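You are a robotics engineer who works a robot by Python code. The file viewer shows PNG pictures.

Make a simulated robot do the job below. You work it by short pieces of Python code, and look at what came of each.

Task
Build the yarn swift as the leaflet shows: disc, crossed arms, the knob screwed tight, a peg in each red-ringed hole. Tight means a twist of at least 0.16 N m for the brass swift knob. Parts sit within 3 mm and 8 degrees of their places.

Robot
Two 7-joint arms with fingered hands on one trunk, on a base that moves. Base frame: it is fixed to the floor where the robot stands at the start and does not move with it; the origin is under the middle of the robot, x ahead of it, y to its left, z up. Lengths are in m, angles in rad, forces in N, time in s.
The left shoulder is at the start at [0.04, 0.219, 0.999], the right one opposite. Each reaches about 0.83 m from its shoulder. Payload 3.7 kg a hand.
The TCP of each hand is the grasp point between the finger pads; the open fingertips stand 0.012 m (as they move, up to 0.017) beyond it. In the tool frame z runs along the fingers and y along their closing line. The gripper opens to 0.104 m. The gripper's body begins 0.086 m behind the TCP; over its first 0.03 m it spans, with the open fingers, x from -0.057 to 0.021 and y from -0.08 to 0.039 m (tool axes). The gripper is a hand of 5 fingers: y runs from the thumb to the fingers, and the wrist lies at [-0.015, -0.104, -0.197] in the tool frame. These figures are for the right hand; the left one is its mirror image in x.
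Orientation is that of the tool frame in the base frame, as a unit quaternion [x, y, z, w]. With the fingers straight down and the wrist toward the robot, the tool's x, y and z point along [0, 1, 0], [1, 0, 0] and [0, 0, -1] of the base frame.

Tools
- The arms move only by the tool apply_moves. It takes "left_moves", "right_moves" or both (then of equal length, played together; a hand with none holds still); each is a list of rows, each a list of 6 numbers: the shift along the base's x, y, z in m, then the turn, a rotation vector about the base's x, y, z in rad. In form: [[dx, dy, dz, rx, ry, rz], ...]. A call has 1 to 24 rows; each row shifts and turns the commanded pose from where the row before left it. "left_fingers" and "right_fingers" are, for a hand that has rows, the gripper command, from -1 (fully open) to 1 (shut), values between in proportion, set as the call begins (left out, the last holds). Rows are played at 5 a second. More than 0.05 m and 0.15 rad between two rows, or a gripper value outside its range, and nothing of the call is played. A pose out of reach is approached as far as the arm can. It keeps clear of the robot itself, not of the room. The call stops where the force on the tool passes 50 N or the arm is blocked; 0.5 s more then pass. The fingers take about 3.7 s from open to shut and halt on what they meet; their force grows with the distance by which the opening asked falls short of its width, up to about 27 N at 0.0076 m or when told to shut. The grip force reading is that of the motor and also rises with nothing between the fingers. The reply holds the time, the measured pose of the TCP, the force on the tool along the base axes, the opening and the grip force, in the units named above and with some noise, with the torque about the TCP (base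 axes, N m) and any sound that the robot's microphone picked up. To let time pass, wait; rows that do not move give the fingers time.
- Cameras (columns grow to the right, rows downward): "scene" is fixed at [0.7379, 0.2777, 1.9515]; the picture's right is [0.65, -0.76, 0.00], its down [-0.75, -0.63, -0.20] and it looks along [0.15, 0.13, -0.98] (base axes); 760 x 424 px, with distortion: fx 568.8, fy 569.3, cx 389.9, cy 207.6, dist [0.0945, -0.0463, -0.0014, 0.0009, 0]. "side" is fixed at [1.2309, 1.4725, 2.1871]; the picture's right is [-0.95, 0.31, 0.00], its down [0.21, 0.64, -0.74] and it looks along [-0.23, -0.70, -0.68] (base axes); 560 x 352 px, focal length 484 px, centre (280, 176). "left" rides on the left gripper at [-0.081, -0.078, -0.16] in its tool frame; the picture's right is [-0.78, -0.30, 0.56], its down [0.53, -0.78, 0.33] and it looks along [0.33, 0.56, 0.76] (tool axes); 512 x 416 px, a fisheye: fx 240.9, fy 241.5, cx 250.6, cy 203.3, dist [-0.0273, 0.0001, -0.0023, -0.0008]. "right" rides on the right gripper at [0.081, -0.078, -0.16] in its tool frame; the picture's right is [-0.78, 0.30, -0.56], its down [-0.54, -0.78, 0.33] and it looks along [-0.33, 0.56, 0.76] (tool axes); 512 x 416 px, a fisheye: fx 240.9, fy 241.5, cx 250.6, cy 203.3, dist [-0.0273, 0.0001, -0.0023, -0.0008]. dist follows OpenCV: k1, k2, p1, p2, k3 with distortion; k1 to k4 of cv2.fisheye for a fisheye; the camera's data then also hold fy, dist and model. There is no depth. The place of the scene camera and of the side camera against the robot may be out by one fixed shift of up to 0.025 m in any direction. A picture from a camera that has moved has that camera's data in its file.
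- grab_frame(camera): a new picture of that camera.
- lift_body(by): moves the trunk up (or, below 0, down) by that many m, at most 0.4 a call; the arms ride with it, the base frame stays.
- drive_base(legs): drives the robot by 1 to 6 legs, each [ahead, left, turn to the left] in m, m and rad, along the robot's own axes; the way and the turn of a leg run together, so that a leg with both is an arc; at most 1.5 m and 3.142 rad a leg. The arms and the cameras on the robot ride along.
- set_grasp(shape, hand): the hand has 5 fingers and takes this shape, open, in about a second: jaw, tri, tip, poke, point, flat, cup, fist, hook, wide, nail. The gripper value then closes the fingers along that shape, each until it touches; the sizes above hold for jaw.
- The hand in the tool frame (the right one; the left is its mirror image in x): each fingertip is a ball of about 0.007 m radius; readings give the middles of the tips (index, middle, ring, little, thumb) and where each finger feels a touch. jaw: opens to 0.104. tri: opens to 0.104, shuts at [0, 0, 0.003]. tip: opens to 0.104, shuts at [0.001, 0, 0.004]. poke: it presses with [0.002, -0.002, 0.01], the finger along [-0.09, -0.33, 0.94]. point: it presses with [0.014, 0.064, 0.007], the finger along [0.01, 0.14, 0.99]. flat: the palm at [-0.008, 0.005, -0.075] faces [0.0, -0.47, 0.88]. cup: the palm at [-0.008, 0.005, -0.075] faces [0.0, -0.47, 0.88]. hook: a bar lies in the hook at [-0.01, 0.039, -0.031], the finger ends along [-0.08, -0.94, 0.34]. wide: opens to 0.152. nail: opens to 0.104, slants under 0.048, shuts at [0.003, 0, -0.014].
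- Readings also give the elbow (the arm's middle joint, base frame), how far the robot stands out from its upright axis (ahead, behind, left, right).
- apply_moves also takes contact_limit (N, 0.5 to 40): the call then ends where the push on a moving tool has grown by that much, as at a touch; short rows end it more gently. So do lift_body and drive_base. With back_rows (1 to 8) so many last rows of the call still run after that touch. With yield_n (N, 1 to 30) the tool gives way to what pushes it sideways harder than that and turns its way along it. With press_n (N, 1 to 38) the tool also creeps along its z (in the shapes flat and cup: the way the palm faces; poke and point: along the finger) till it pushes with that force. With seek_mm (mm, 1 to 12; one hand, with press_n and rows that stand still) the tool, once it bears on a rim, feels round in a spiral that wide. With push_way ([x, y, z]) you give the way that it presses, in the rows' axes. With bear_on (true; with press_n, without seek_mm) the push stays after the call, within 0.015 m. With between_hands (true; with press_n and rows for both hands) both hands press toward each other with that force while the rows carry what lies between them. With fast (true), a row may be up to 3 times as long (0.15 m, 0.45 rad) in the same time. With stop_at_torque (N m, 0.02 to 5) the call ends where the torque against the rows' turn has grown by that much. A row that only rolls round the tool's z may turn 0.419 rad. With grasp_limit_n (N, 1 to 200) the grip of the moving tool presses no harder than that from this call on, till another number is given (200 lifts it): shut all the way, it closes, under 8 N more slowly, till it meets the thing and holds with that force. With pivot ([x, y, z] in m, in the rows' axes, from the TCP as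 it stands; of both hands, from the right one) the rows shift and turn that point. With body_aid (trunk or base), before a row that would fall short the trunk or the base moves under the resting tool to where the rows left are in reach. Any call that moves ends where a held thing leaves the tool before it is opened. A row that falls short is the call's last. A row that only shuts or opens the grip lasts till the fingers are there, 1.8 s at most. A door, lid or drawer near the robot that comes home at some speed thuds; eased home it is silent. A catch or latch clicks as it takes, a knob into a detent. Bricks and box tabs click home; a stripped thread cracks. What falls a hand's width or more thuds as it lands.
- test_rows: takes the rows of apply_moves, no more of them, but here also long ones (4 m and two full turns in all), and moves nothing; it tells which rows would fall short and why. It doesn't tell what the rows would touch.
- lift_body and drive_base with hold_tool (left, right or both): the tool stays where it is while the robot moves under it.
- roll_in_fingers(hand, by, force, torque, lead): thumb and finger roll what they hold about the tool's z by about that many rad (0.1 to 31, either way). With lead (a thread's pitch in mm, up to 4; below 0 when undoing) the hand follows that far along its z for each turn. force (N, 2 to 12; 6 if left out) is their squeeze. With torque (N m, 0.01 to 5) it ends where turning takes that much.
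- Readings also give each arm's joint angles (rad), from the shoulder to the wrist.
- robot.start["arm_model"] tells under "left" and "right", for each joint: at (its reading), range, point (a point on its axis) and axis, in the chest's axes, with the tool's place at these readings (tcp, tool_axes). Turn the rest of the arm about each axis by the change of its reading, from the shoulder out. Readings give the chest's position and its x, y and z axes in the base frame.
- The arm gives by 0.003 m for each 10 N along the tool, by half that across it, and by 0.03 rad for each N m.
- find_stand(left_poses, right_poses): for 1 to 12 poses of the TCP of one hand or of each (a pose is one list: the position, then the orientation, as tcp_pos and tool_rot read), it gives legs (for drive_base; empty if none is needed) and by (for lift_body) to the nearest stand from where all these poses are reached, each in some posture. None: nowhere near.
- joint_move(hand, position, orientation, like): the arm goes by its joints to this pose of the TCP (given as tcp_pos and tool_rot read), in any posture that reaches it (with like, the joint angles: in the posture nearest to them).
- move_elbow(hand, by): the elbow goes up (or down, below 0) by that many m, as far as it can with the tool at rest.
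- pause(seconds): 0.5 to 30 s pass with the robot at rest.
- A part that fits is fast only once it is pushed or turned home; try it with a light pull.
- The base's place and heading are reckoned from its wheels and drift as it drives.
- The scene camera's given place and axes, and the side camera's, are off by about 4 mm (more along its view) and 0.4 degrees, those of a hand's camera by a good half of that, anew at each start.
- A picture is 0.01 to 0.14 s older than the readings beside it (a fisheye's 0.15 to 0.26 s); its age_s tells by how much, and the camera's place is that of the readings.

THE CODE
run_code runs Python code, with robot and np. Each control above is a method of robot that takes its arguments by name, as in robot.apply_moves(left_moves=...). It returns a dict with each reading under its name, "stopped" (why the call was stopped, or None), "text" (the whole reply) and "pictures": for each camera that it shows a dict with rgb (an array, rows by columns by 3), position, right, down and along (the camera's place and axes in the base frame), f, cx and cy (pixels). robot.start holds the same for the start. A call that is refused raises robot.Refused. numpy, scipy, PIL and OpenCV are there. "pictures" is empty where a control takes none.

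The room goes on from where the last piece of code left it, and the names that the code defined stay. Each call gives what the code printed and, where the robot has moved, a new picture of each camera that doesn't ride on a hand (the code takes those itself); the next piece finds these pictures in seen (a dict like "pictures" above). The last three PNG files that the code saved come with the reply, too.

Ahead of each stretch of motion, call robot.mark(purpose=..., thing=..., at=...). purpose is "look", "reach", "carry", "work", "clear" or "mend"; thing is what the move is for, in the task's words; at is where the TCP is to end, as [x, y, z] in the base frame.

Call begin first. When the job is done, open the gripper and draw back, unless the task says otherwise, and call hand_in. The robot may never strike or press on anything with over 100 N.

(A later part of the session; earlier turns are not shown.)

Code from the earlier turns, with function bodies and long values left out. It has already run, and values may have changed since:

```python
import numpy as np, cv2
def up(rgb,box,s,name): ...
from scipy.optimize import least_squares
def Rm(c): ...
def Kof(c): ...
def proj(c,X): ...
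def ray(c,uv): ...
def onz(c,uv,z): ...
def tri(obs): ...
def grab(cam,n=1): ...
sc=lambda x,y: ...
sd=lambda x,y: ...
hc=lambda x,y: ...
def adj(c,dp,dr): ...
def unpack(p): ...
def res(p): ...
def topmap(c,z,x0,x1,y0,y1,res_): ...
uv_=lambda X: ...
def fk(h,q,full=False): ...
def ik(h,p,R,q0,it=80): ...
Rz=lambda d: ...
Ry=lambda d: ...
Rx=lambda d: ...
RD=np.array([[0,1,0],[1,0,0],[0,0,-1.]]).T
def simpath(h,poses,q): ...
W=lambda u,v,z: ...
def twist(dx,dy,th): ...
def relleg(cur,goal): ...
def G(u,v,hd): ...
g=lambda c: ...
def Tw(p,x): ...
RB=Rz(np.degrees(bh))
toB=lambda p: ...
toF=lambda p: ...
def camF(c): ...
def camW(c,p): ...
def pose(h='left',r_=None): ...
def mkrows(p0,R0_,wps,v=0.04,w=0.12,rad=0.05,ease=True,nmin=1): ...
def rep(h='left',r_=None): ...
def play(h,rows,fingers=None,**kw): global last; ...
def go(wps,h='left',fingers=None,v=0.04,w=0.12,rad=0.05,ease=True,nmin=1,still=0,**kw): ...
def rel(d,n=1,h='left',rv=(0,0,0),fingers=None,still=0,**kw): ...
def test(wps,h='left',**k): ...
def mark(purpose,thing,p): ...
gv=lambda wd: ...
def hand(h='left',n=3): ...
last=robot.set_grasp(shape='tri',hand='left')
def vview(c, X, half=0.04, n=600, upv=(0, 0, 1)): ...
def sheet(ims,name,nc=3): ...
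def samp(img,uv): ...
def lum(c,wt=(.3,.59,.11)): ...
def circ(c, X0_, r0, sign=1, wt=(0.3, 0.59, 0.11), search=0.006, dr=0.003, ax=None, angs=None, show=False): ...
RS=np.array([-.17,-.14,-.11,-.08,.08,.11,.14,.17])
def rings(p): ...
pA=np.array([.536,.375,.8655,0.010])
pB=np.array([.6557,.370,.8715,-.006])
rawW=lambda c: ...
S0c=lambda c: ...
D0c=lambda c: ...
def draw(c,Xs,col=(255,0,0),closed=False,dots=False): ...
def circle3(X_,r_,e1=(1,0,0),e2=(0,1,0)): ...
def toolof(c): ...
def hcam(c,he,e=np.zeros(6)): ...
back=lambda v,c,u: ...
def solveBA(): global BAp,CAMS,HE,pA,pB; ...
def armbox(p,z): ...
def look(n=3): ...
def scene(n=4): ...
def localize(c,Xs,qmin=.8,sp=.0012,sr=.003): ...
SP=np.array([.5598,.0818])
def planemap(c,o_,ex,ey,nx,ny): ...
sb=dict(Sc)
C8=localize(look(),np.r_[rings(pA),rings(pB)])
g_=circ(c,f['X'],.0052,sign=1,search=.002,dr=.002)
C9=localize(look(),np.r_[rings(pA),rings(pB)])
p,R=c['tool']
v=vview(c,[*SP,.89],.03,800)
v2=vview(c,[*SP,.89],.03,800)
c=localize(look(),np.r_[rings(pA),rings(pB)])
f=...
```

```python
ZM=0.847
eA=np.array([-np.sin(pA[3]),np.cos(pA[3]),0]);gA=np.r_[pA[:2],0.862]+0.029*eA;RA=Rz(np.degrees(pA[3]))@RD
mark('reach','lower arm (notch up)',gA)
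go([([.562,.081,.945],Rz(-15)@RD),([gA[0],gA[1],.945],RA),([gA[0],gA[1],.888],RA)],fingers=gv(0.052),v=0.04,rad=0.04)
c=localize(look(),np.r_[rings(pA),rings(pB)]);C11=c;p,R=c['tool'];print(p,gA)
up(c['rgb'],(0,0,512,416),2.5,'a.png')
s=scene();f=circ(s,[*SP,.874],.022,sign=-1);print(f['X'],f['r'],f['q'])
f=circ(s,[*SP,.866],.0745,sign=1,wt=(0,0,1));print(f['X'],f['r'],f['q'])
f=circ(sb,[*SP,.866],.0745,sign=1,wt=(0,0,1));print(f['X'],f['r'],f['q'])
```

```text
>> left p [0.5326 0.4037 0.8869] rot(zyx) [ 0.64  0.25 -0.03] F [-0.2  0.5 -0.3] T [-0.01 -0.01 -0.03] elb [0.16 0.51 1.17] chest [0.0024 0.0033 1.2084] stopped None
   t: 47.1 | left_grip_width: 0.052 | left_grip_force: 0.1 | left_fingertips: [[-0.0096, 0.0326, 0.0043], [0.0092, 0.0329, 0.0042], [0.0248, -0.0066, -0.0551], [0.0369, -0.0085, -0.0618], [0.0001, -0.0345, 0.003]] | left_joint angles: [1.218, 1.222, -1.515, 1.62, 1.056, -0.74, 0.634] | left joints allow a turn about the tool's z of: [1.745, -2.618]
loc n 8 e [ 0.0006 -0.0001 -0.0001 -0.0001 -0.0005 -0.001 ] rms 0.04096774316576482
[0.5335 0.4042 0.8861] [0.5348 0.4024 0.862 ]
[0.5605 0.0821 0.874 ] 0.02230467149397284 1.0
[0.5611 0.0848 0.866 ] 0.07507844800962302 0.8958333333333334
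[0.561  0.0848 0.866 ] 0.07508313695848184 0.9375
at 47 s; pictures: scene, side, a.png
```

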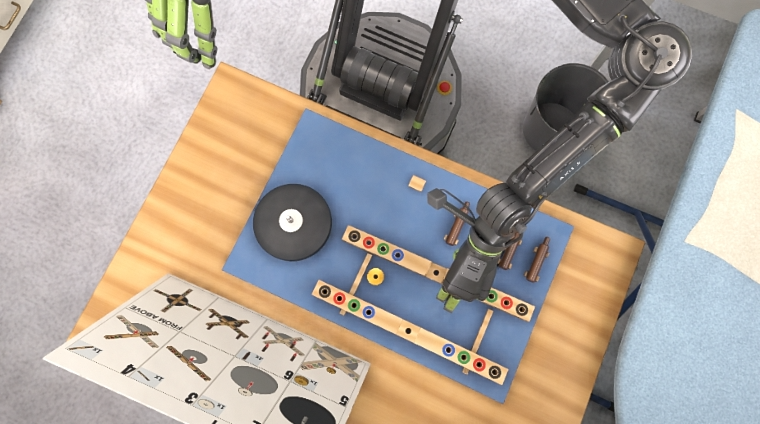

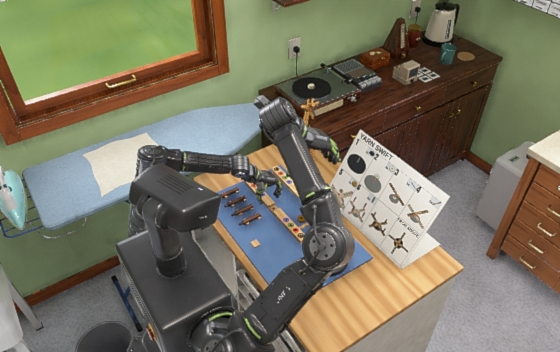

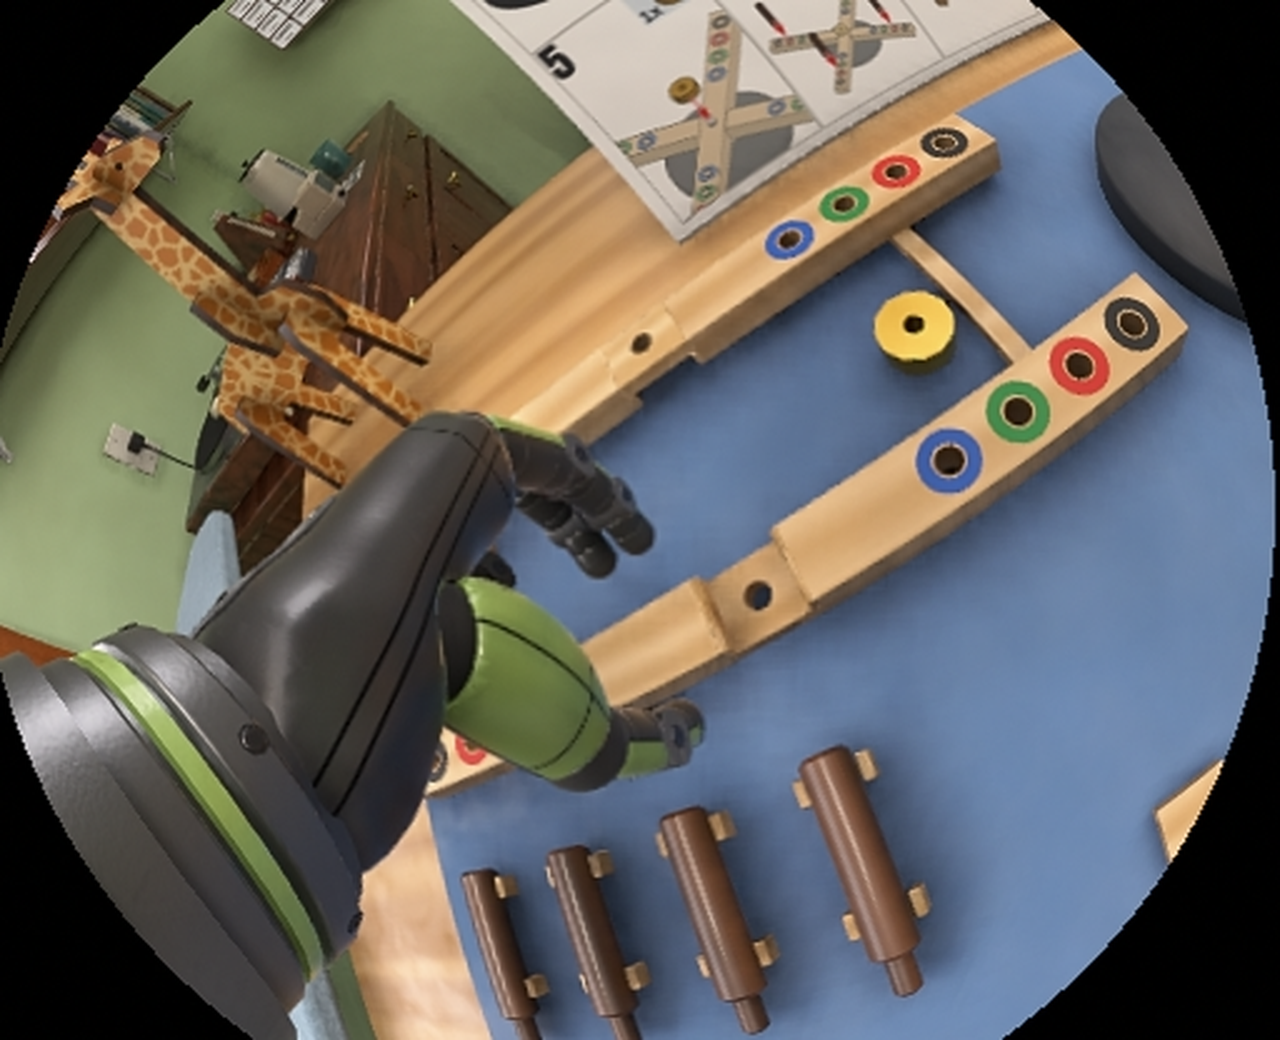

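```python
def gofrom(tool,wps,fingers=None,v=0.04,w=0.12,rad=0.05,ease=True,nmin=1,still=0,**kw):
    return play('left',mkrows(*tool,wps,v,w,rad,ease,nmin)+[[0.]*6]*still,fingers,**kw)
gofrom(C11['tool'],[(gA+[0.0005,0,0],RA)],v=0.014,fingers=gv(0.042))
rel([0,0,0],1,fingers=1,grasp_limit_n=15,still=2)
C12=localize(look(),rings(pB));c=C12;print(c['tool'][0])
sheet([vview(c,gA-0.02*eA,.06,800)],'a.png')
```

```text
>> left p [0.5364 0.402  0.8618] rot(zyx) [ 0.64 -0.03  0.16] F [ 0.4 -0.6  0.6] T [-0.   -0.01  0.  ] elb [0.17 0.51 1.16] chest [0.0012 0.0041 1.2072] stopped None
   t: 48.4 | left_grip_width: 0.0419 | left_grip_force: 0.0 | left_fingertips: [[-0.0091, 0.0287, 0.0045], [0.0094, 0.0284, 0.0039], [0.0248, -0.0066, -0.0551], [0.0365, -0.0077, -0.0615], [0.0004, -0.0285, 0.0025]] | left_joint angles: [1.223, 1.194, -1.587, 1.581, 1.014, -0.674, 0.681] | left joints allow a turn about the tool's z of: [0.175, -2.618]
>> left p [0.5364 0.4022 0.8618] rot(zyx) [ 0.74 -0.03  0.16] F [ 0.2  0.3 -0.2] T [ 0.   -0.04  0.02] elb [0.17 0.51 1.16] chest [0.0013 0.0042 1.2072] stopped None
   t: 50.3 | left_mean force: [0.17, 0.1, 0.03] | left_grip_width: 0.0248 | left_grip_force: 14.7 | left_fingertips: [[-0.0091, 0.0187, 0.0044], [0.0077, 0.0188, 0.004], [0.0255, -0.0069, -0.0633], [0.0366, -0.0069, -0.0692], [-0.0002, -0.0204, 0.0026]] | left_touch: [[-0.0091, 0.0142, 0.0048], [0.0082, 0.0147, 0.0043], -, -, [0.0001, -0.0159, 0.0031]] | left_joint angles: [1.223, 1.194, -1.587, 1.583, 1.012, -0.674, 0.682] | left joints allow a turn about the tool's z of: [0.175, -2.618]
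loc n 4 e [-0.0004  0.0007 -0.0002  0.0009  0.0001 -0.0007] rms 0.041369663581525044
[0.536  0.4036 0.8622]
at 50 s; pictures: scene, side, a.png
```

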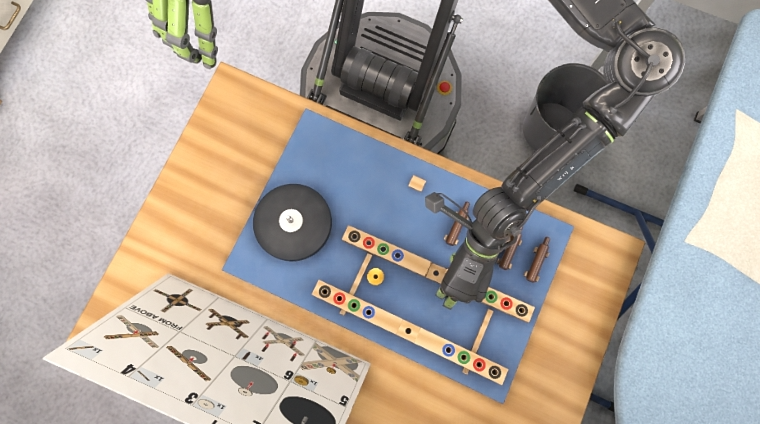

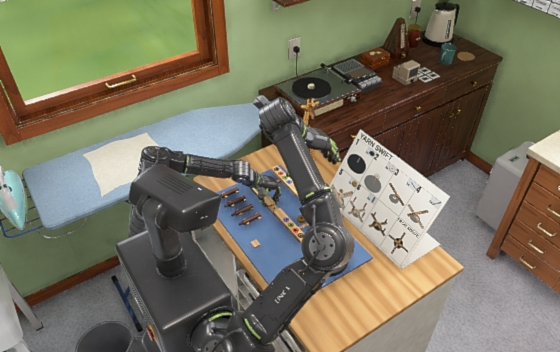

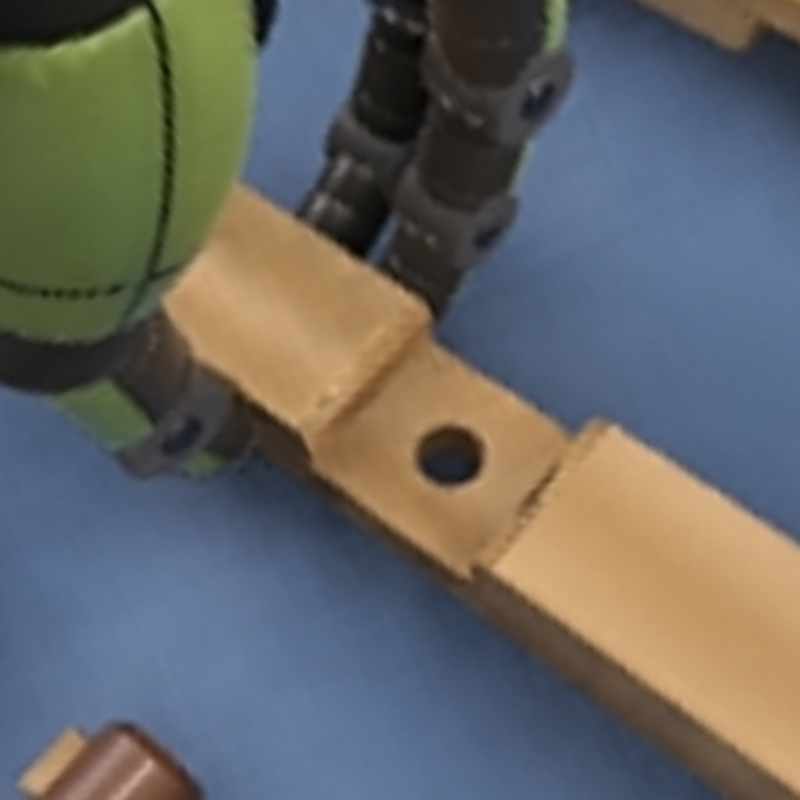

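```python
SP=np.array([.5600,.0818])
thA=30.
eA2=Rz(thA)@np.array([0,1.,0])
mark('carry','lower arm (notch up)',np.r_[SP,0.889]+0.03*eA2)
p,R=pose();go([(p+[0,0,0.06],R)],v=0.02)
def armfit(cams,x0,verbose=True):
    # x: centre of top face (3), yaw, pitch of the long axis
    def rg(x):
        e=np.array([-np.sin(x[3])*np.cos(x[4]),np.cos(x[3])*np.cos(x[4]),np.sin(x[4])]);return x[:3]+np.outer(RS,e)
    x=np.array(x0,float)
    for it in range(2):
        ob=[]
        for ci,c in enumerate(cams):
            for i,X_ in enumerate(rg(x)):
                f=circ(c,X_,.0112,search=.008 if it==0 else .003)
                if f and f['q']>.72 and abs(f['r']-.0112)<.0008:ob.append((ci,i,f['uv']))
        o=least_squares(lambda y:np.r_[np.concatenate([proj(cams[ci],rg(y)[i])[0]-u for ci,i,u in ob])/.15,(y-x0)/[.01,.01,.01,.1,.1]],x,x_scale=.001,loss='soft_l1',f_scale=2);x=o.x
    if verbose:print('arm',x[:3],np.degrees(x[3:]),[(a,b) for a,b,_ in ob],'rms',np.sqrt(np.mean(o.fun[:-5]**2))*.15)
    return x
c=localize(look(),rings(pB));C13=c;s=scene();p,R=c['tool'];print(p)
x0=np.r_[pA[:2],pA[2]+.06,pA[3],0];xa=armfit([c,s],x0);armfit([c],x0);armfit([s],x0)
print((xa[:3]-p)@R)
```

```text
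>> left p [0.5346 0.4016 0.9232] rot(zyx) [ 0.64 -0.06  0.32] F [ 0.1  0.2 -0.7] T [0.04 0.   0.  ] elb [0.16 0.51 1.18] chest [0.0013 0.0042 1.2072] stopped None
   t: 52.0 | left_grip_width: 0.0247 | left_grip_force: 14.4 | left_fingertips: [[-0.0082, 0.0195, 0.0036], [0.0077, 0.0188, 0.004], [0.0256, -0.004, -0.0657], [0.0374, -0.0053, -0.0711], [-0.0002, -0.0204, 0.0026]] | left_touch: [[-0.0084, 0.0139, 0.0034], [0.0078, 0.0134, 0.0042], -, -, [0.0008, -0.0162, 0.0029]] | left_joint angles: [1.316, 1.246, -1.524, 1.665, 1.103, -0.819, 0.613] | left joints allow a turn about the tool's z of: [1.745, -2.793]
loc n 4 e [ 0.0008  0.0011 -0.0003  0.0008 -0.      0.0017] rms 0.03657329053829574
[0.5352 0.4032 0.9227]
arm [0.5355 0.3727 0.9212] [0.7402 3.7858] [(0, 0), (0, 1), (0, 2), (0, 3), (1, 0), (1, 1), (1, 2), (1, 3), (1, 5), (1, 6), (1, 7)] rms 0.07621527481635271
arm [0.5361 0.3725 0.9201] [0.6001 3.5455] [(0, 0), (0, 1), (0, 2), (0, 3)] rms 0.008237471217014163
arm [0.5353 0.3725 0.9209] [0.6801 3.9349] [(0, 0), (0, 1), (0, 2), (0, 3), (0, 5), (0, 6), (0, 7)] rms 0.030221428285233807
[-0.0305 -0.0001  0.0014]
at 52 s; pictures: scene, side
```

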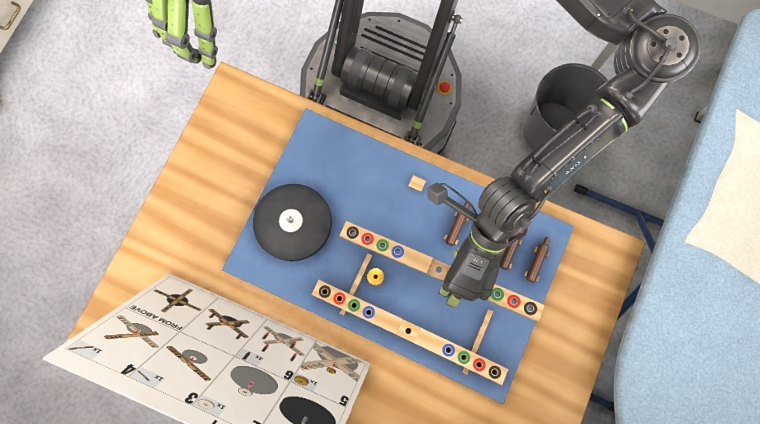

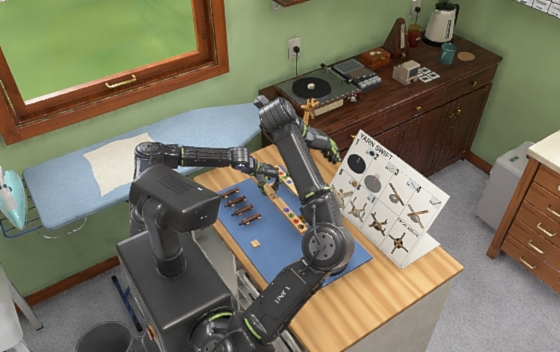

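```python
def armR(x):return Rz(np.degrees(x[3]))@Rx(np.degrees(x[4]))
def toolfor(tool,x,pos,yaw):
    dR=Rz(yaw)@armR(x).T;return np.array(pos)+dR@(tool[0]-x[:3]),dR@tool[1]
w1=toolfor(C13['tool'],xa,[.538,.33,.945],3);w2=toolfor(C13['tool'],xa,[*SP,.945],thA);w3=toolfor(C13['tool'],xa,[*SP,.932],thA)
test([w1,w2,w3])
gofrom(C13['tool'],[w1,w2,w3],v=0.035,w=0.08,grasp_limit_n=24,fingers=1)
c=localize(look(),rings(pB));C14=c;s=scene();p,R=c['tool'];print(p)
x0=np.r_[SP,.932,np.radians(thA),0];xa=armfit([c,s],x0);armfit([c],x0);armfit([s],x0)
print((xa[:3]-p)@R)
up(c['rgb'],(0,0,512,416),2.5,'a.png')
```

```text
6 every row is in reach
left fingertips at the last pose, as now bent (base frame): [[0.81, 0.517, 0.927], [0.822, 0.507, 0.926], [0.853, 0.512, 0.995], [0.863, 0.505, 0.999], [0.841, 0.543, 0.928]]
>> left p [0.5461 0.1075 0.9312] rot(zyx) [30.09  0.21 -3.59] F [ 0.3  0.7 -1.3] T [0.03 0.01 0.  ] elb [0.32 0.35 1.14] chest [0.0023 0.0021 1.2073] stopped None
   t: 55.3 | left_grip_width: 0.0217 | left_grip_force: 24.2 | left_fingertips: [[-0.0082, 0.0195, 0.0036], [0.0083, 0.0191, 0.0039], [0.0256, -0.004, -0.0657], [0.0374, -0.0053, -0.0711], [0.0, -0.0198, 0.0033]] | left_touch: [[-0.0079, 0.0136, 0.0043], [0.009, 0.0137, 0.0041], -, -, [0.0002, -0.0151, 0.0029]] | left_joint angles: [1.332, 0.476, -1.511, 1.707, 0.71, -1.611, 1.768] | left joints allow a turn about the tool's z of: [3.142, -2.094]
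loc n 3 e [ 0.0009 -0.0004 -0.0002 -0.0006 -0.0002 -0.0017] rms 0.0816527031644651
[0.5472 0.1073 0.9315]
arm [0.5631 0.0812 0.9294] [30.2744  0.3369] [(0, 0), (0, 1), (0, 2), (0, 3), (1, 0), (1, 1), (1, 2), (1, 3), (1, 5), (1, 6), (1, 7)] rms 0.16493818561007048
arm [0.5627 0.0816 0.9308] [30.0366  0.3631] [(0, 0), (0, 1), (0, 2), (0, 3)] rms 0.022869946771745683
arm [0.5634 0.0816 0.9311] [30.2863  0.6692] [(0, 0), (0, 1), (0, 2), (0, 3), (0, 5), (0, 6), (0, 7)] rms 0.03320609429852115
[-0.0304  0.0007  0.004 ]
at 55 s; pictures: scene, side, a.png
```

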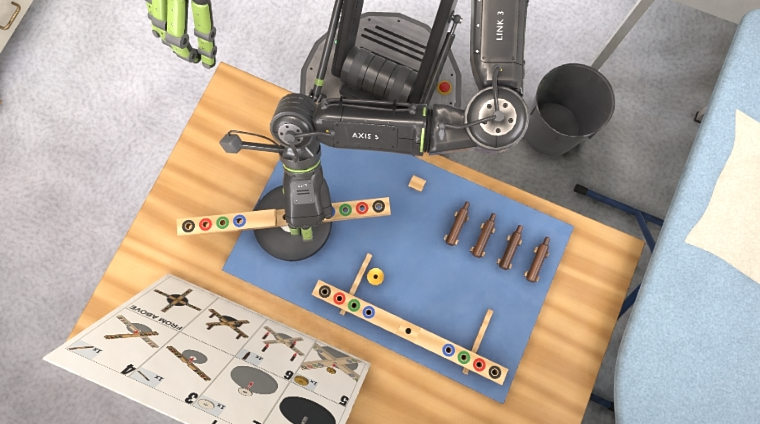

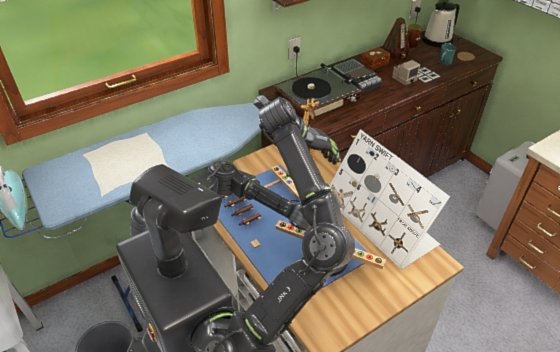

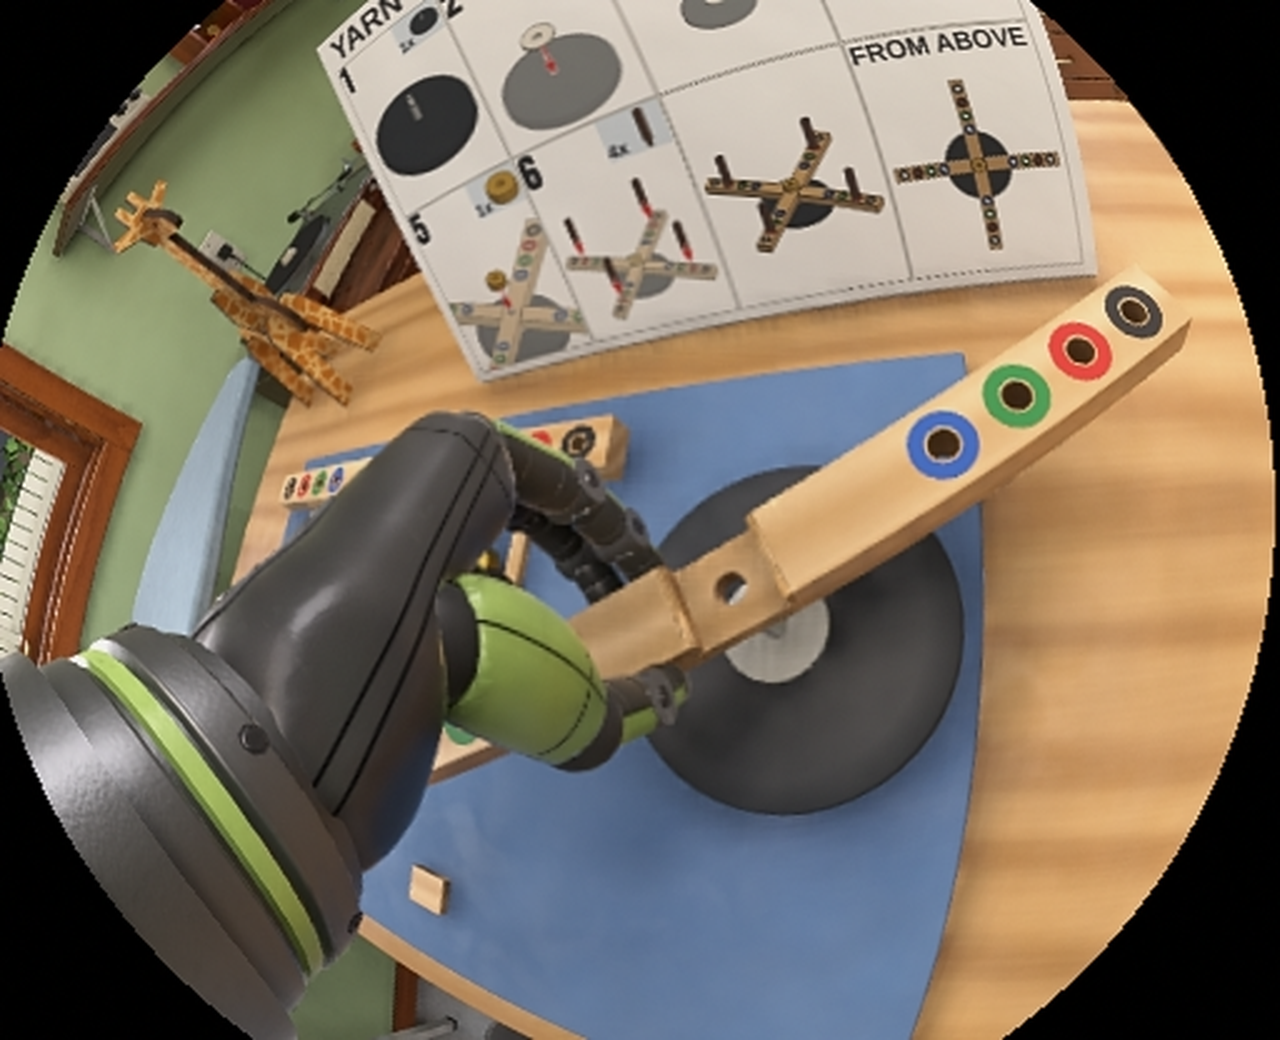

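```python
f=circ(C14,[.5627,.0816,.9228],.0052,sign=1,search=.002,dr=.002);print('hole',f['X'],f['r'],f['q'])
f=circ(C14,[*SP,.874],.022,sign=-1,search=.002,wt=(0,0,1));print('disc',f['X'],f['r'],f['q'])
nA=Rz(thA)@np.array([1.,0,0])
rel([-0.0028,0.0003,-0.003],2,rv=-np.radians(0.4)*nA)
rel([0,0,-0.014],5,contact_limit=3)
c=localize(look(),rings(pB));C15=c;s=scene();p,R=c['tool'];print(p)
x0=np.r_[SP,.914,np.radians(thA),0];xa=armfit([c],x0);armfit([s],x0)
sheet([vview(c,[*SP,.905],.03,800)],'a.png')
```

```text
hole [0.5627 0.082  0.9228] 0.004513885790486458 0.8333333333333334
disc [0.5594 0.0813 0.874 ] 0.022068646996382293 0.6041666666666666
>> left p [0.5419 0.1075 0.9296] rot(zyx) [29.88 -0.13 -4.2 ] F [ 1.   0.1 -2. ] T [0.03 0.01 0.02] elb [0.32 0.35 1.14] chest [0.0023 0.0022 1.2073] stopped None
   t: 56.6 | left_grip_width: 0.0217 | left_grip_force: 23.8 | left_fingertips: [[-0.0081, 0.0184, 0.0045], [0.0083, 0.0191, 0.0039], [0.0256, -0.004, -0.0657], [0.0374, -0.0053, -0.0711], [0.0, -0.0198, 0.0033]] | left_touch: [[-0.0077, 0.0145, 0.004], [0.0089, 0.0146, 0.0044], -, -, [-0.0001, -0.0162, 0.0038]] | left_joint angles: [1.321, 0.49, -1.515, 1.735, 0.693, -1.613, 1.785] | left joints allow a turn about the tool's z of: [3.316, -1.745]
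>> left p [0.5433 0.1073 0.9137] rot(zyx) [29.88  0.02 -4.13] F [-0.1 -0.5 -2.2] T [ 0.04  0.03 -0.05] elb [0.32 0.35 1.13] chest [0.0023 0.0022 1.2073] stopped None
   t: 58.1 | left_grip_width: 0.0217 | left_grip_force: 23.9 | left_fingertips: [[-0.0081, 0.0184, 0.0045], [0.0083, 0.0191, 0.0039], [0.0256, -0.004, -0.0657], [0.0374, -0.0053, -0.0711], [0.0, -0.0198, 0.0033]] | left_touch: [[-0.008, 0.0142, 0.0037], [0.0079, 0.0141, 0.0033], -, -, [-0.0005, -0.0159, 0.003]] | left_joint angles: [1.295, 0.485, -1.525, 1.717, 0.665, -1.588, 1.794] | left joints allow a turn about the tool's z of: [3.316, -1.92]
loc n 1 e [ 0.0012  0.0004  0.0012  0.0007 -0.0011 -0.0003] rms 0.04140454295692328
[0.5439 0.1082 0.9143]
arm [0.5589 0.0824 0.9147] [30.0471 -0.0172] [(0, 0), (0, 1), (0, 2), (0, 3)] rms 0.02864925648753225
arm [0.559  0.0823 0.9119] [30.2478 -0.2469] [(0, 0), (0, 1), (0, 2), (0, 3), (0, 5), (0, 6), (0, 7)] rms 0.018306735872976463
at 58 s; pictures: scene, side, a.png
```

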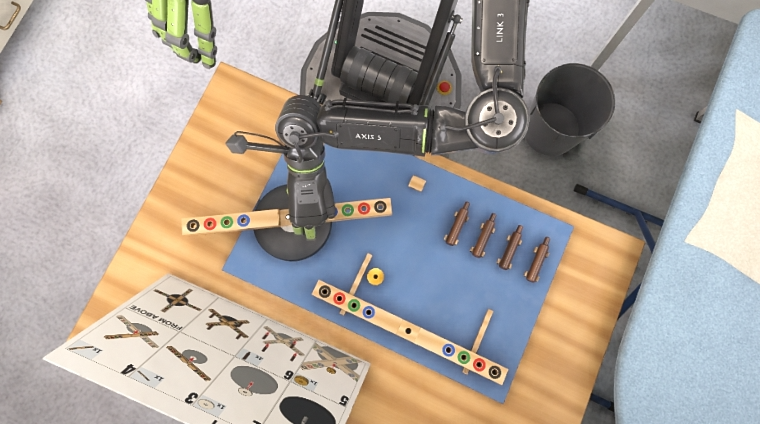

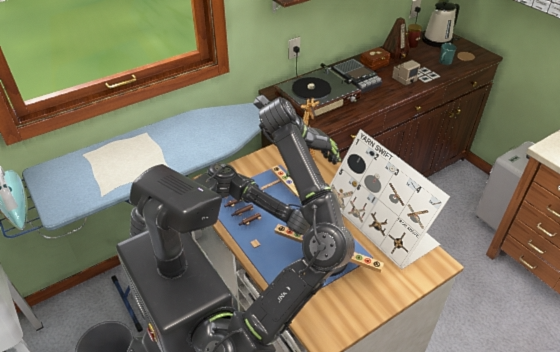

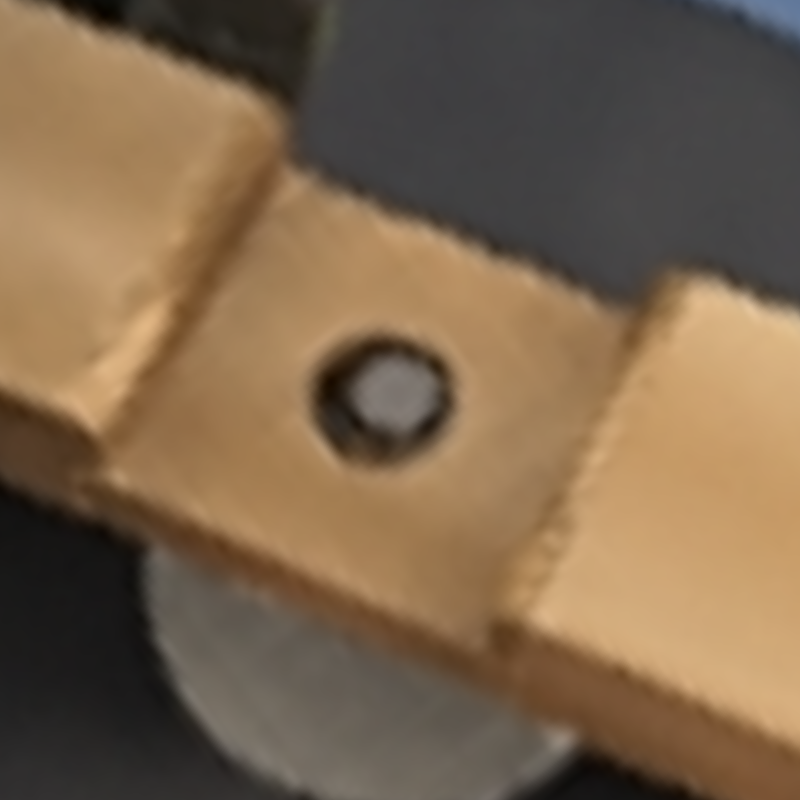

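```python
rows=[np.r_[RB@np.array(d),0,0,0].tolist() for d in [[.0005,-.0002,-.002]]*2+[[0,0,-.003]]*6+[[0,0,-.0015]]*4]
play('left',rows,contact_limit=5)
c=look();C16=c;s=scene();p,R=c['tool'];print(p)
x0=np.r_[SP,p[2],np.radians(thA),0];xa=armfit([c],x0);armfit([s],x0)
sheet([vview(c,[*SP,.89],.05,800)],'a.png')
```

```text
>> left p [0.5429 0.1066 0.8909] rot(zyx) [29.98  0.17 -4.06] F [0.3 0.3 0.4] T [ 0.02 -0.01  0.03] elb [0.32 0.34 1.12] chest [0.002  0.002  1.2099] stopped stopped in row 12 (left hand): the force on the tool changed by as much as was asked; the commanded pose now lies on the row's line, as far along as the tool got
   t: 61.3 | left_grip_width: 0.0217 | left_grip_force: 24.3 | left_fingertips: [[-0.0081, 0.0184, 0.0045], [0.0083, 0.0191, 0.0039], [0.0256, -0.004, -0.0657], [0.0374, -0.0053, -0.0711], [0.0008, -0.0198, 0.0024]] | left_touch: [[-0.0079, 0.0138, 0.0042], [0.0085, 0.0138, 0.0044], -, -, [0.0006, -0.0151, 0.0021]] | left_joint angles: [1.26, 0.475, -1.555, 1.684, 0.63, -1.546, 1.812] | left joints allow a turn about the tool's z of: [1.222, -2.094] | stopped in row 12 (left hand): the force on the tool changed by as much as was asked; the commanded pose now lies on the row's line, as far along as the tool got
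[0.5423 0.1076 0.8903]
arm [0.5569 0.0818 0.8921] [30.1776 -1.2832] [(0, 0), (0, 1), (0, 2), (0, 3)] rms 0.00800811796975444
arm [0.5591 0.082  0.8905] [30.1881 -1.0435] [(0, 0), (0, 1), (0, 2), (0, 3), (0, 5), (0, 6), (0, 7)] rms 0.03378986454717655
at 61 s; pictures: scene, side, a.png
```

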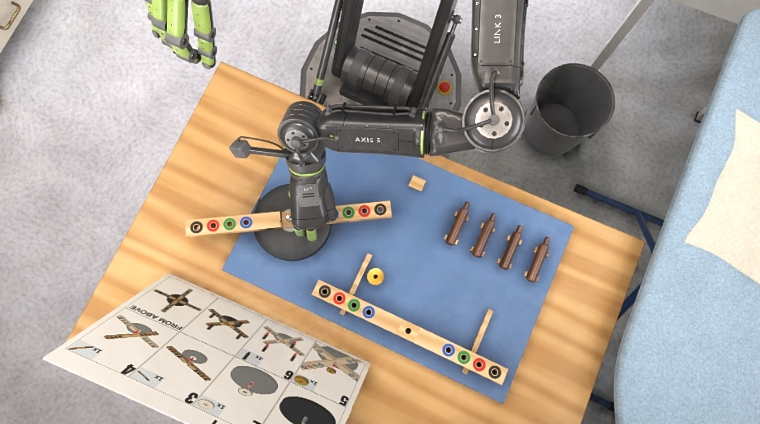

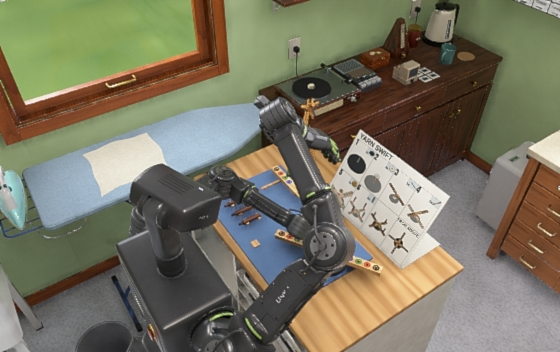

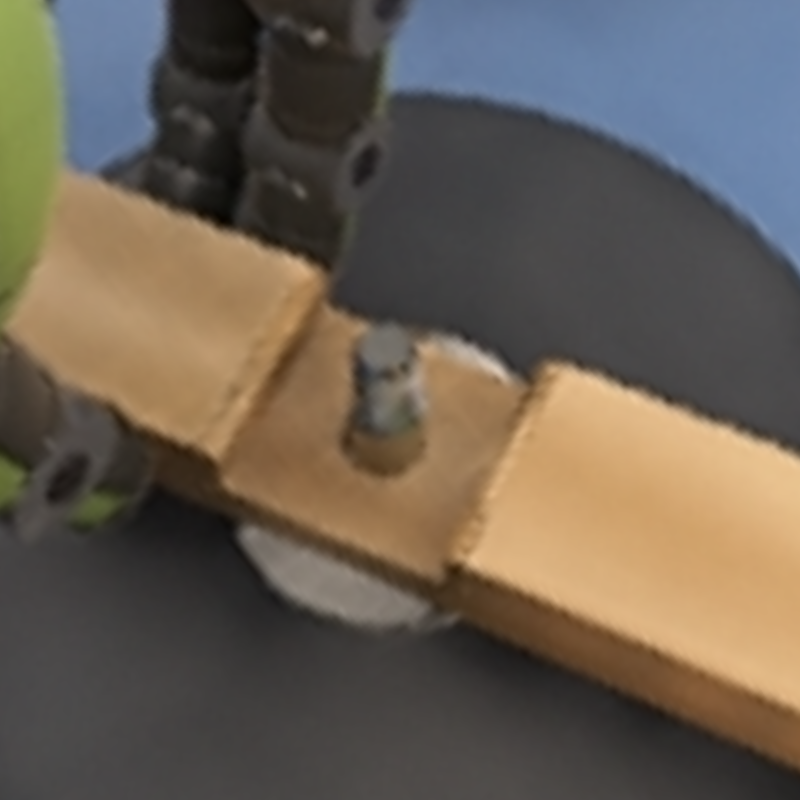

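```python
p,R=pose();mark('clear','lower arm (notch up)',p+[0,0,.05])
rel([0,0,0],1,fingers=gv(0.05))
eB=np.array([-np.sin(pB[3]),np.cos(pB[3]),0]);gB=np.r_[pB[:2],0.869]+0.0355*eB;RBm=Rz(np.degrees(pB[3]))@RD
mark('reach','upper arm (notch down)',gB)
p,R=pose()
go([([p[0],p[1],.94],R),([gB[0],gB[1],.94],RBm),([gB[0],gB[1],.895],RBm)],v=0.04,rad=0.04)
c=localize(look(),rings(pB));C17=c;p,R=c['tool'];print(p,gB)
s=scene();xA=armfit([s],np.r_[SP,.8905,np.radians(thA),0])
up(c['rgb'],(0,0,512,416),2.5,'a.png')
```

```text
>> left p [0.5425 0.1069 0.8882] rot(zyx) [29.98  0.17 -4.06] F [0.4 0.2 0.1] T [ 0.04  0.02 -0.01] elb [0.32 0.34 1.12] chest [0.0019 0.002  1.2099] stopped None
   t: 62.8 | left_mean force: [-0.1, -0.08, 0.25] | left_grip_width: 0.0503 | left_grip_force: 0.1 | left_fingertips: [[-0.0083, 0.0325, 0.004], [0.0086, 0.0316, 0.0039], [0.0247, -0.0052, -0.0577], [0.0363, -0.0089, -0.062], [0.0017, -0.0327, 0.0032]] | left_joint angles: [1.258, 0.475, -1.555, 1.682, 0.63, -1.545, 1.812] | left joints allow a turn about the tool's z of: [1.222, -2.094]
>> left p [0.6558 0.4046 0.898 ] rot(zyx) [-0.18 -0.32 -0.06] F [ 0.1 -0.3 -0.3] T [-0.   -0.01  0.01] elb [0.26 0.44 1.15] chest [0.0024 0.0043 1.2104] stopped None
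   t: 65.8 | left_grip_width: 0.0503 | left_grip_force: 0.1 | left_fingertips: [[-0.0083, 0.0325, 0.004], [0.0086, 0.0316, 0.0039], [0.025, -0.0079, -0.0541], [0.0363, -0.0074, -0.0613], [-0.0002, -0.0333, 0.0024]] | left_joint angles: [1.267, 0.836, -1.403, 0.988, 1.306, -0.764, 0.209] | left joints allow a turn about the tool's z of: [0.524, -1.396]
loc n 4 e [ 0.0005 -0.0001  0.0003 -0.0003 -0.0001  0.0005] rms 0.019445128191999183
[0.6565 0.4044 0.8974] [0.6558 0.4035 0.869 ]
arm [0.5591 0.0818 0.8905] [30.2016  0.0728] [(0, 0), (0, 1), (0, 2), (0, 3), (0, 4), (0, 5), (0, 6), (0, 7)] rms 0.022168238125633715
at 66 s; pictures: scene, side, a.png
```

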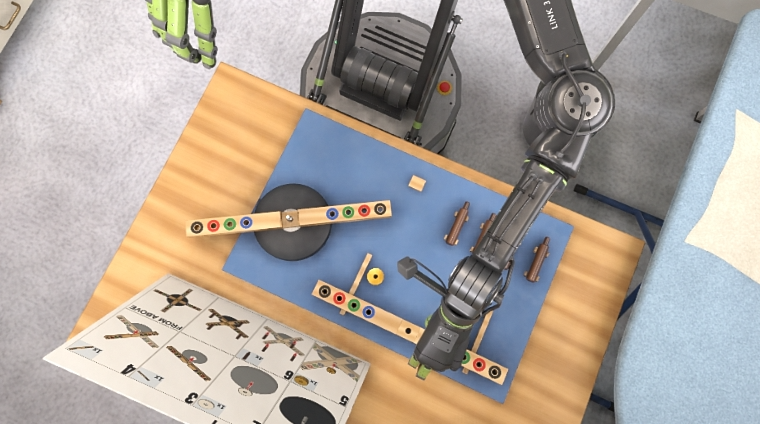

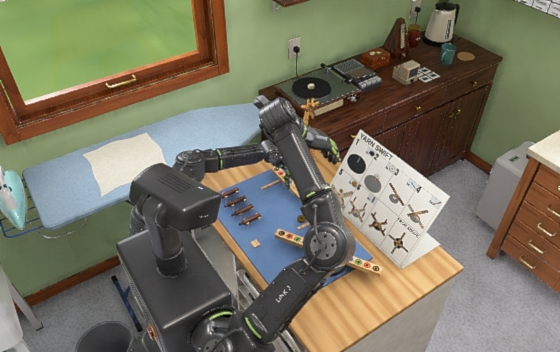

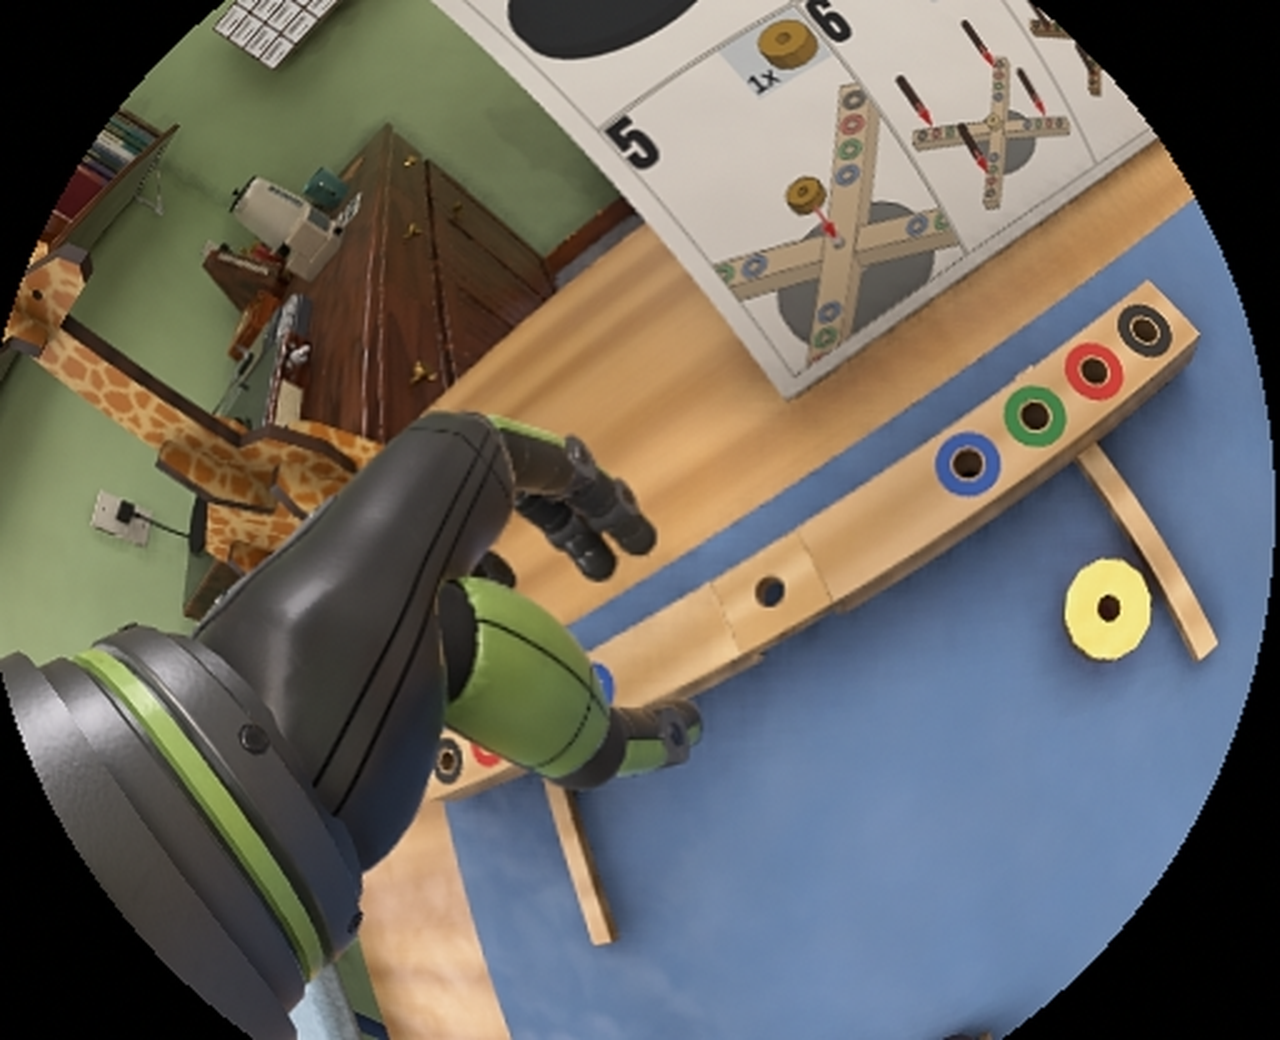

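```python
gofrom(C17['tool'],[(gB+[0.0003,0,0],RBm)],v=0.014,fingers=gv(0.042))
rel([0,0,0],1,fingers=1,grasp_limit_n=24,still=1)
pA2=np.array([xA[0],xA[1],xA[2],xA[3]]);thB=np.degrees(xA[3])-90
eB2=Rz(thB)@np.array([0,1.,0])
assert 0.018<last['left_grip_width']<0.03
mark('carry','upper arm (notch down)',np.r_[SP,0.889]+0.035*eB2)
p,R=pose();go([(p+[0,0,0.06],R)],v=0.02)
c=look();C18=c;s=scene();p,R=c['tool'];print(p)
x0=np.r_[pB[:2],pB[2]+.058,pB[3],0.05];xb=armfit([c],x0);armfit([s],x0)
print((xb[:3]-p)@R)
assert abs(xb[4])<0.14 and abs(xb[2]-x0[2])<.006
SP=np.array([.5595,.0818])
w1=toolfor(C18['tool'],xb,[.635,.33,.95],-4);w2=toolfor(C18['tool'],xb,[*SP,.95],thB);w3=toolfor(C18['tool'],xb,[*SP,.927],thB)
test([w1,w2,w3])
gofrom(C18['tool'],[w1,w2,w3],v=0.035,w=0.1)
c=localize(look(),rings(pA2));C19=c;s=scene();p,R=c['tool'];print(p)
x0=np.r_[SP,.927,np.radians(thB),0];xb=armfit([c],x0);xbs=armfit([s],x0);xA=armfit([s],xA)
print((xb[:3]-p)@R)
up(c['rgb'],(0,0,512,416),2.5,'a.png')
```

```text
>> left p [0.6573 0.4022 0.868 ] rot(zyx) [-0.66 -0.06  0.32] F [-0.2 -1.  -0.4] T [-0.   -0.03  0.  ] elb [0.27 0.43 1.14] chest [0.0035 0.0034 1.21  ] stopped None
   t: 67.3 | left_grip_width: 0.0405 | left_grip_force: 0.0 | left_fingertips: [[-0.0066, 0.0281, 0.0036], [0.0076, 0.028, 0.0038], [0.025, -0.0079, -0.0541], [0.0362, -0.0081, -0.0619], [0.0003, -0.028, 0.0032]] | left_joint angles: [1.246, 0.798, -1.457, 0.923, 1.344, -0.698, 0.18] | left joints allow a turn about the tool's z of: [0.524, -1.396]
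>> left p [0.657  0.4025 0.868 ] rot(zyx) [-0.41  0.13  0.19] F [0.3 0.5 0.6] T [-0.03 -0.04  0.03] elb [0.27 0.43 1.14] chest [0.0034 0.0036 1.21  ] stopped None
   t: 69.7 | left_mean force: [-0.1, -0.15, 0.15] | left_grip_width: 0.0209 | left_grip_force: 24.3 | left_fingertips: [[-0.008, 0.0158, 0.0044], [0.009, 0.017, 0.0039], [0.0249, -0.0059, -0.0654], [0.0368, -0.0058, -0.0705], [0.0001, -0.0211, 0.0031]] | left_touch: [[-0.0078, 0.0132, 0.004], [0.0093, 0.0128, 0.004], -, -, [0.0001, -0.0182, 0.0032]] | left_joint angles: [1.246, 0.799, -1.457, 0.925, 1.342, -0.698, 0.187] | left joints allow a turn about the tool's z of: [0.524, -1.396]
>> left p [0.6547 0.4026 0.9278] rot(zyx) [-0.5   0.1   0.35] F [-0.5 -0.2 -2.4] T [ 0.    0.   -0.01] elb [0.26 0.45 1.16] chest [0.0036 0.0035 1.21  ] stopped None
   t: 71.2 | left_grip_width: 0.0204 | left_grip_force: 24.2 | left_fingertips: [[-0.008, 0.0158, 0.0044], [0.009, 0.017, 0.0039], [0.025, -0.0039, -0.0664], [0.0375, -0.0064, -0.0712], [0.0001, -0.0211, 0.0031]] | left_touch: [[-0.0076, 0.0132, 0.0039], [0.0089, 0.0133, 0.0034], -, -, [0.0003, -0.0169, 0.0028]] | left_joint angles: [1.339, 0.86, -1.428, 1.033, 1.318, -0.829, 0.222] | left joints allow a turn about the tool's z of: [0.698, -1.571]
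[0.6543 0.404  0.9274]
arm [0.6531 0.3684 0.9277] [-0.9278  3.1838] [(0, 0), (0, 1), (0, 2), (0, 3)] rms 0.006405023111522133
arm [0.6537 0.3686 0.9284] [-0.8132  3.6279] [(0, 0), (0, 1), (0, 2), (0, 3), (0, 6), (0, 7)] rms 0.034168222243253665
[-0.0357 -0.0008 -0.0005]
7 every row is in reach
left fingertips at the last pose, as now bent (base frame): [[0.773, 0.535, 0.921], [0.763, 0.522, 0.92], [0.767, 0.493, 0.989], [0.761, 0.483, 0.993], [0.798, 0.506, 0.921]]
>> left p [0.5912 0.0963 0.9267] rot(zyx) [-59.33  -0.07  -2.97] F [ 0.3 -0.  -1. ] T [ 0.01 -0.07 -0.02] elb [0.31 0.36 1.14] chest [0.0033 0.0029 1.2093] stopped None
   t: 74.7 | left_grip_width: 0.0204 | left_grip_force: 23.8 | left_fingertips: [[-0.008, 0.0158, 0.0044], [0.009, 0.0179, 0.0037], [0.025, -0.0039, -0.0664], [0.0375, -0.0064, -0.0712], [0.0001, -0.0211, 0.0031]] | left_touch: [[-0.0082, 0.0131, 0.0035], [0.0089, 0.0122, 0.0046], -, -, [0.0001, -0.0172, 0.0033]] | left_joint angles: [1.295, 0.532, -1.365, 1.213, 1.642, -0.967, -0.457] | left joints allow a turn about the tool's z of: [0.698, -2.618]
loc n 7 e [ 0.0004  0.0022 -0.0008  0.0001 -0.0004  0.0015] rms 0.03929677607782725
[0.5918 0.0991 0.9247]
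arm [0.5608 0.0819 0.9273] [-59.8877  -0.2973] [(0, 0), (0, 1), (0, 2), (0, 3)] rms 0.013994690203723697
arm [0.5604 0.0823 0.9282] [-59.6997  -0.4873] [(0, 0), (0, 1), (0, 2), (0, 3), (0, 5), (0, 6), (0, 7)] rms 0.02320651714009816
arm [0.5591 0.0816 0.8902] [30.2201  0.1134] [(0, 0), (0, 1), (0, 2), (0, 3)] rms 0.025739149036447976
[-0.0355 -0.0011 -0.0007]
at 75 s; pictures: scene, side, a.png
```

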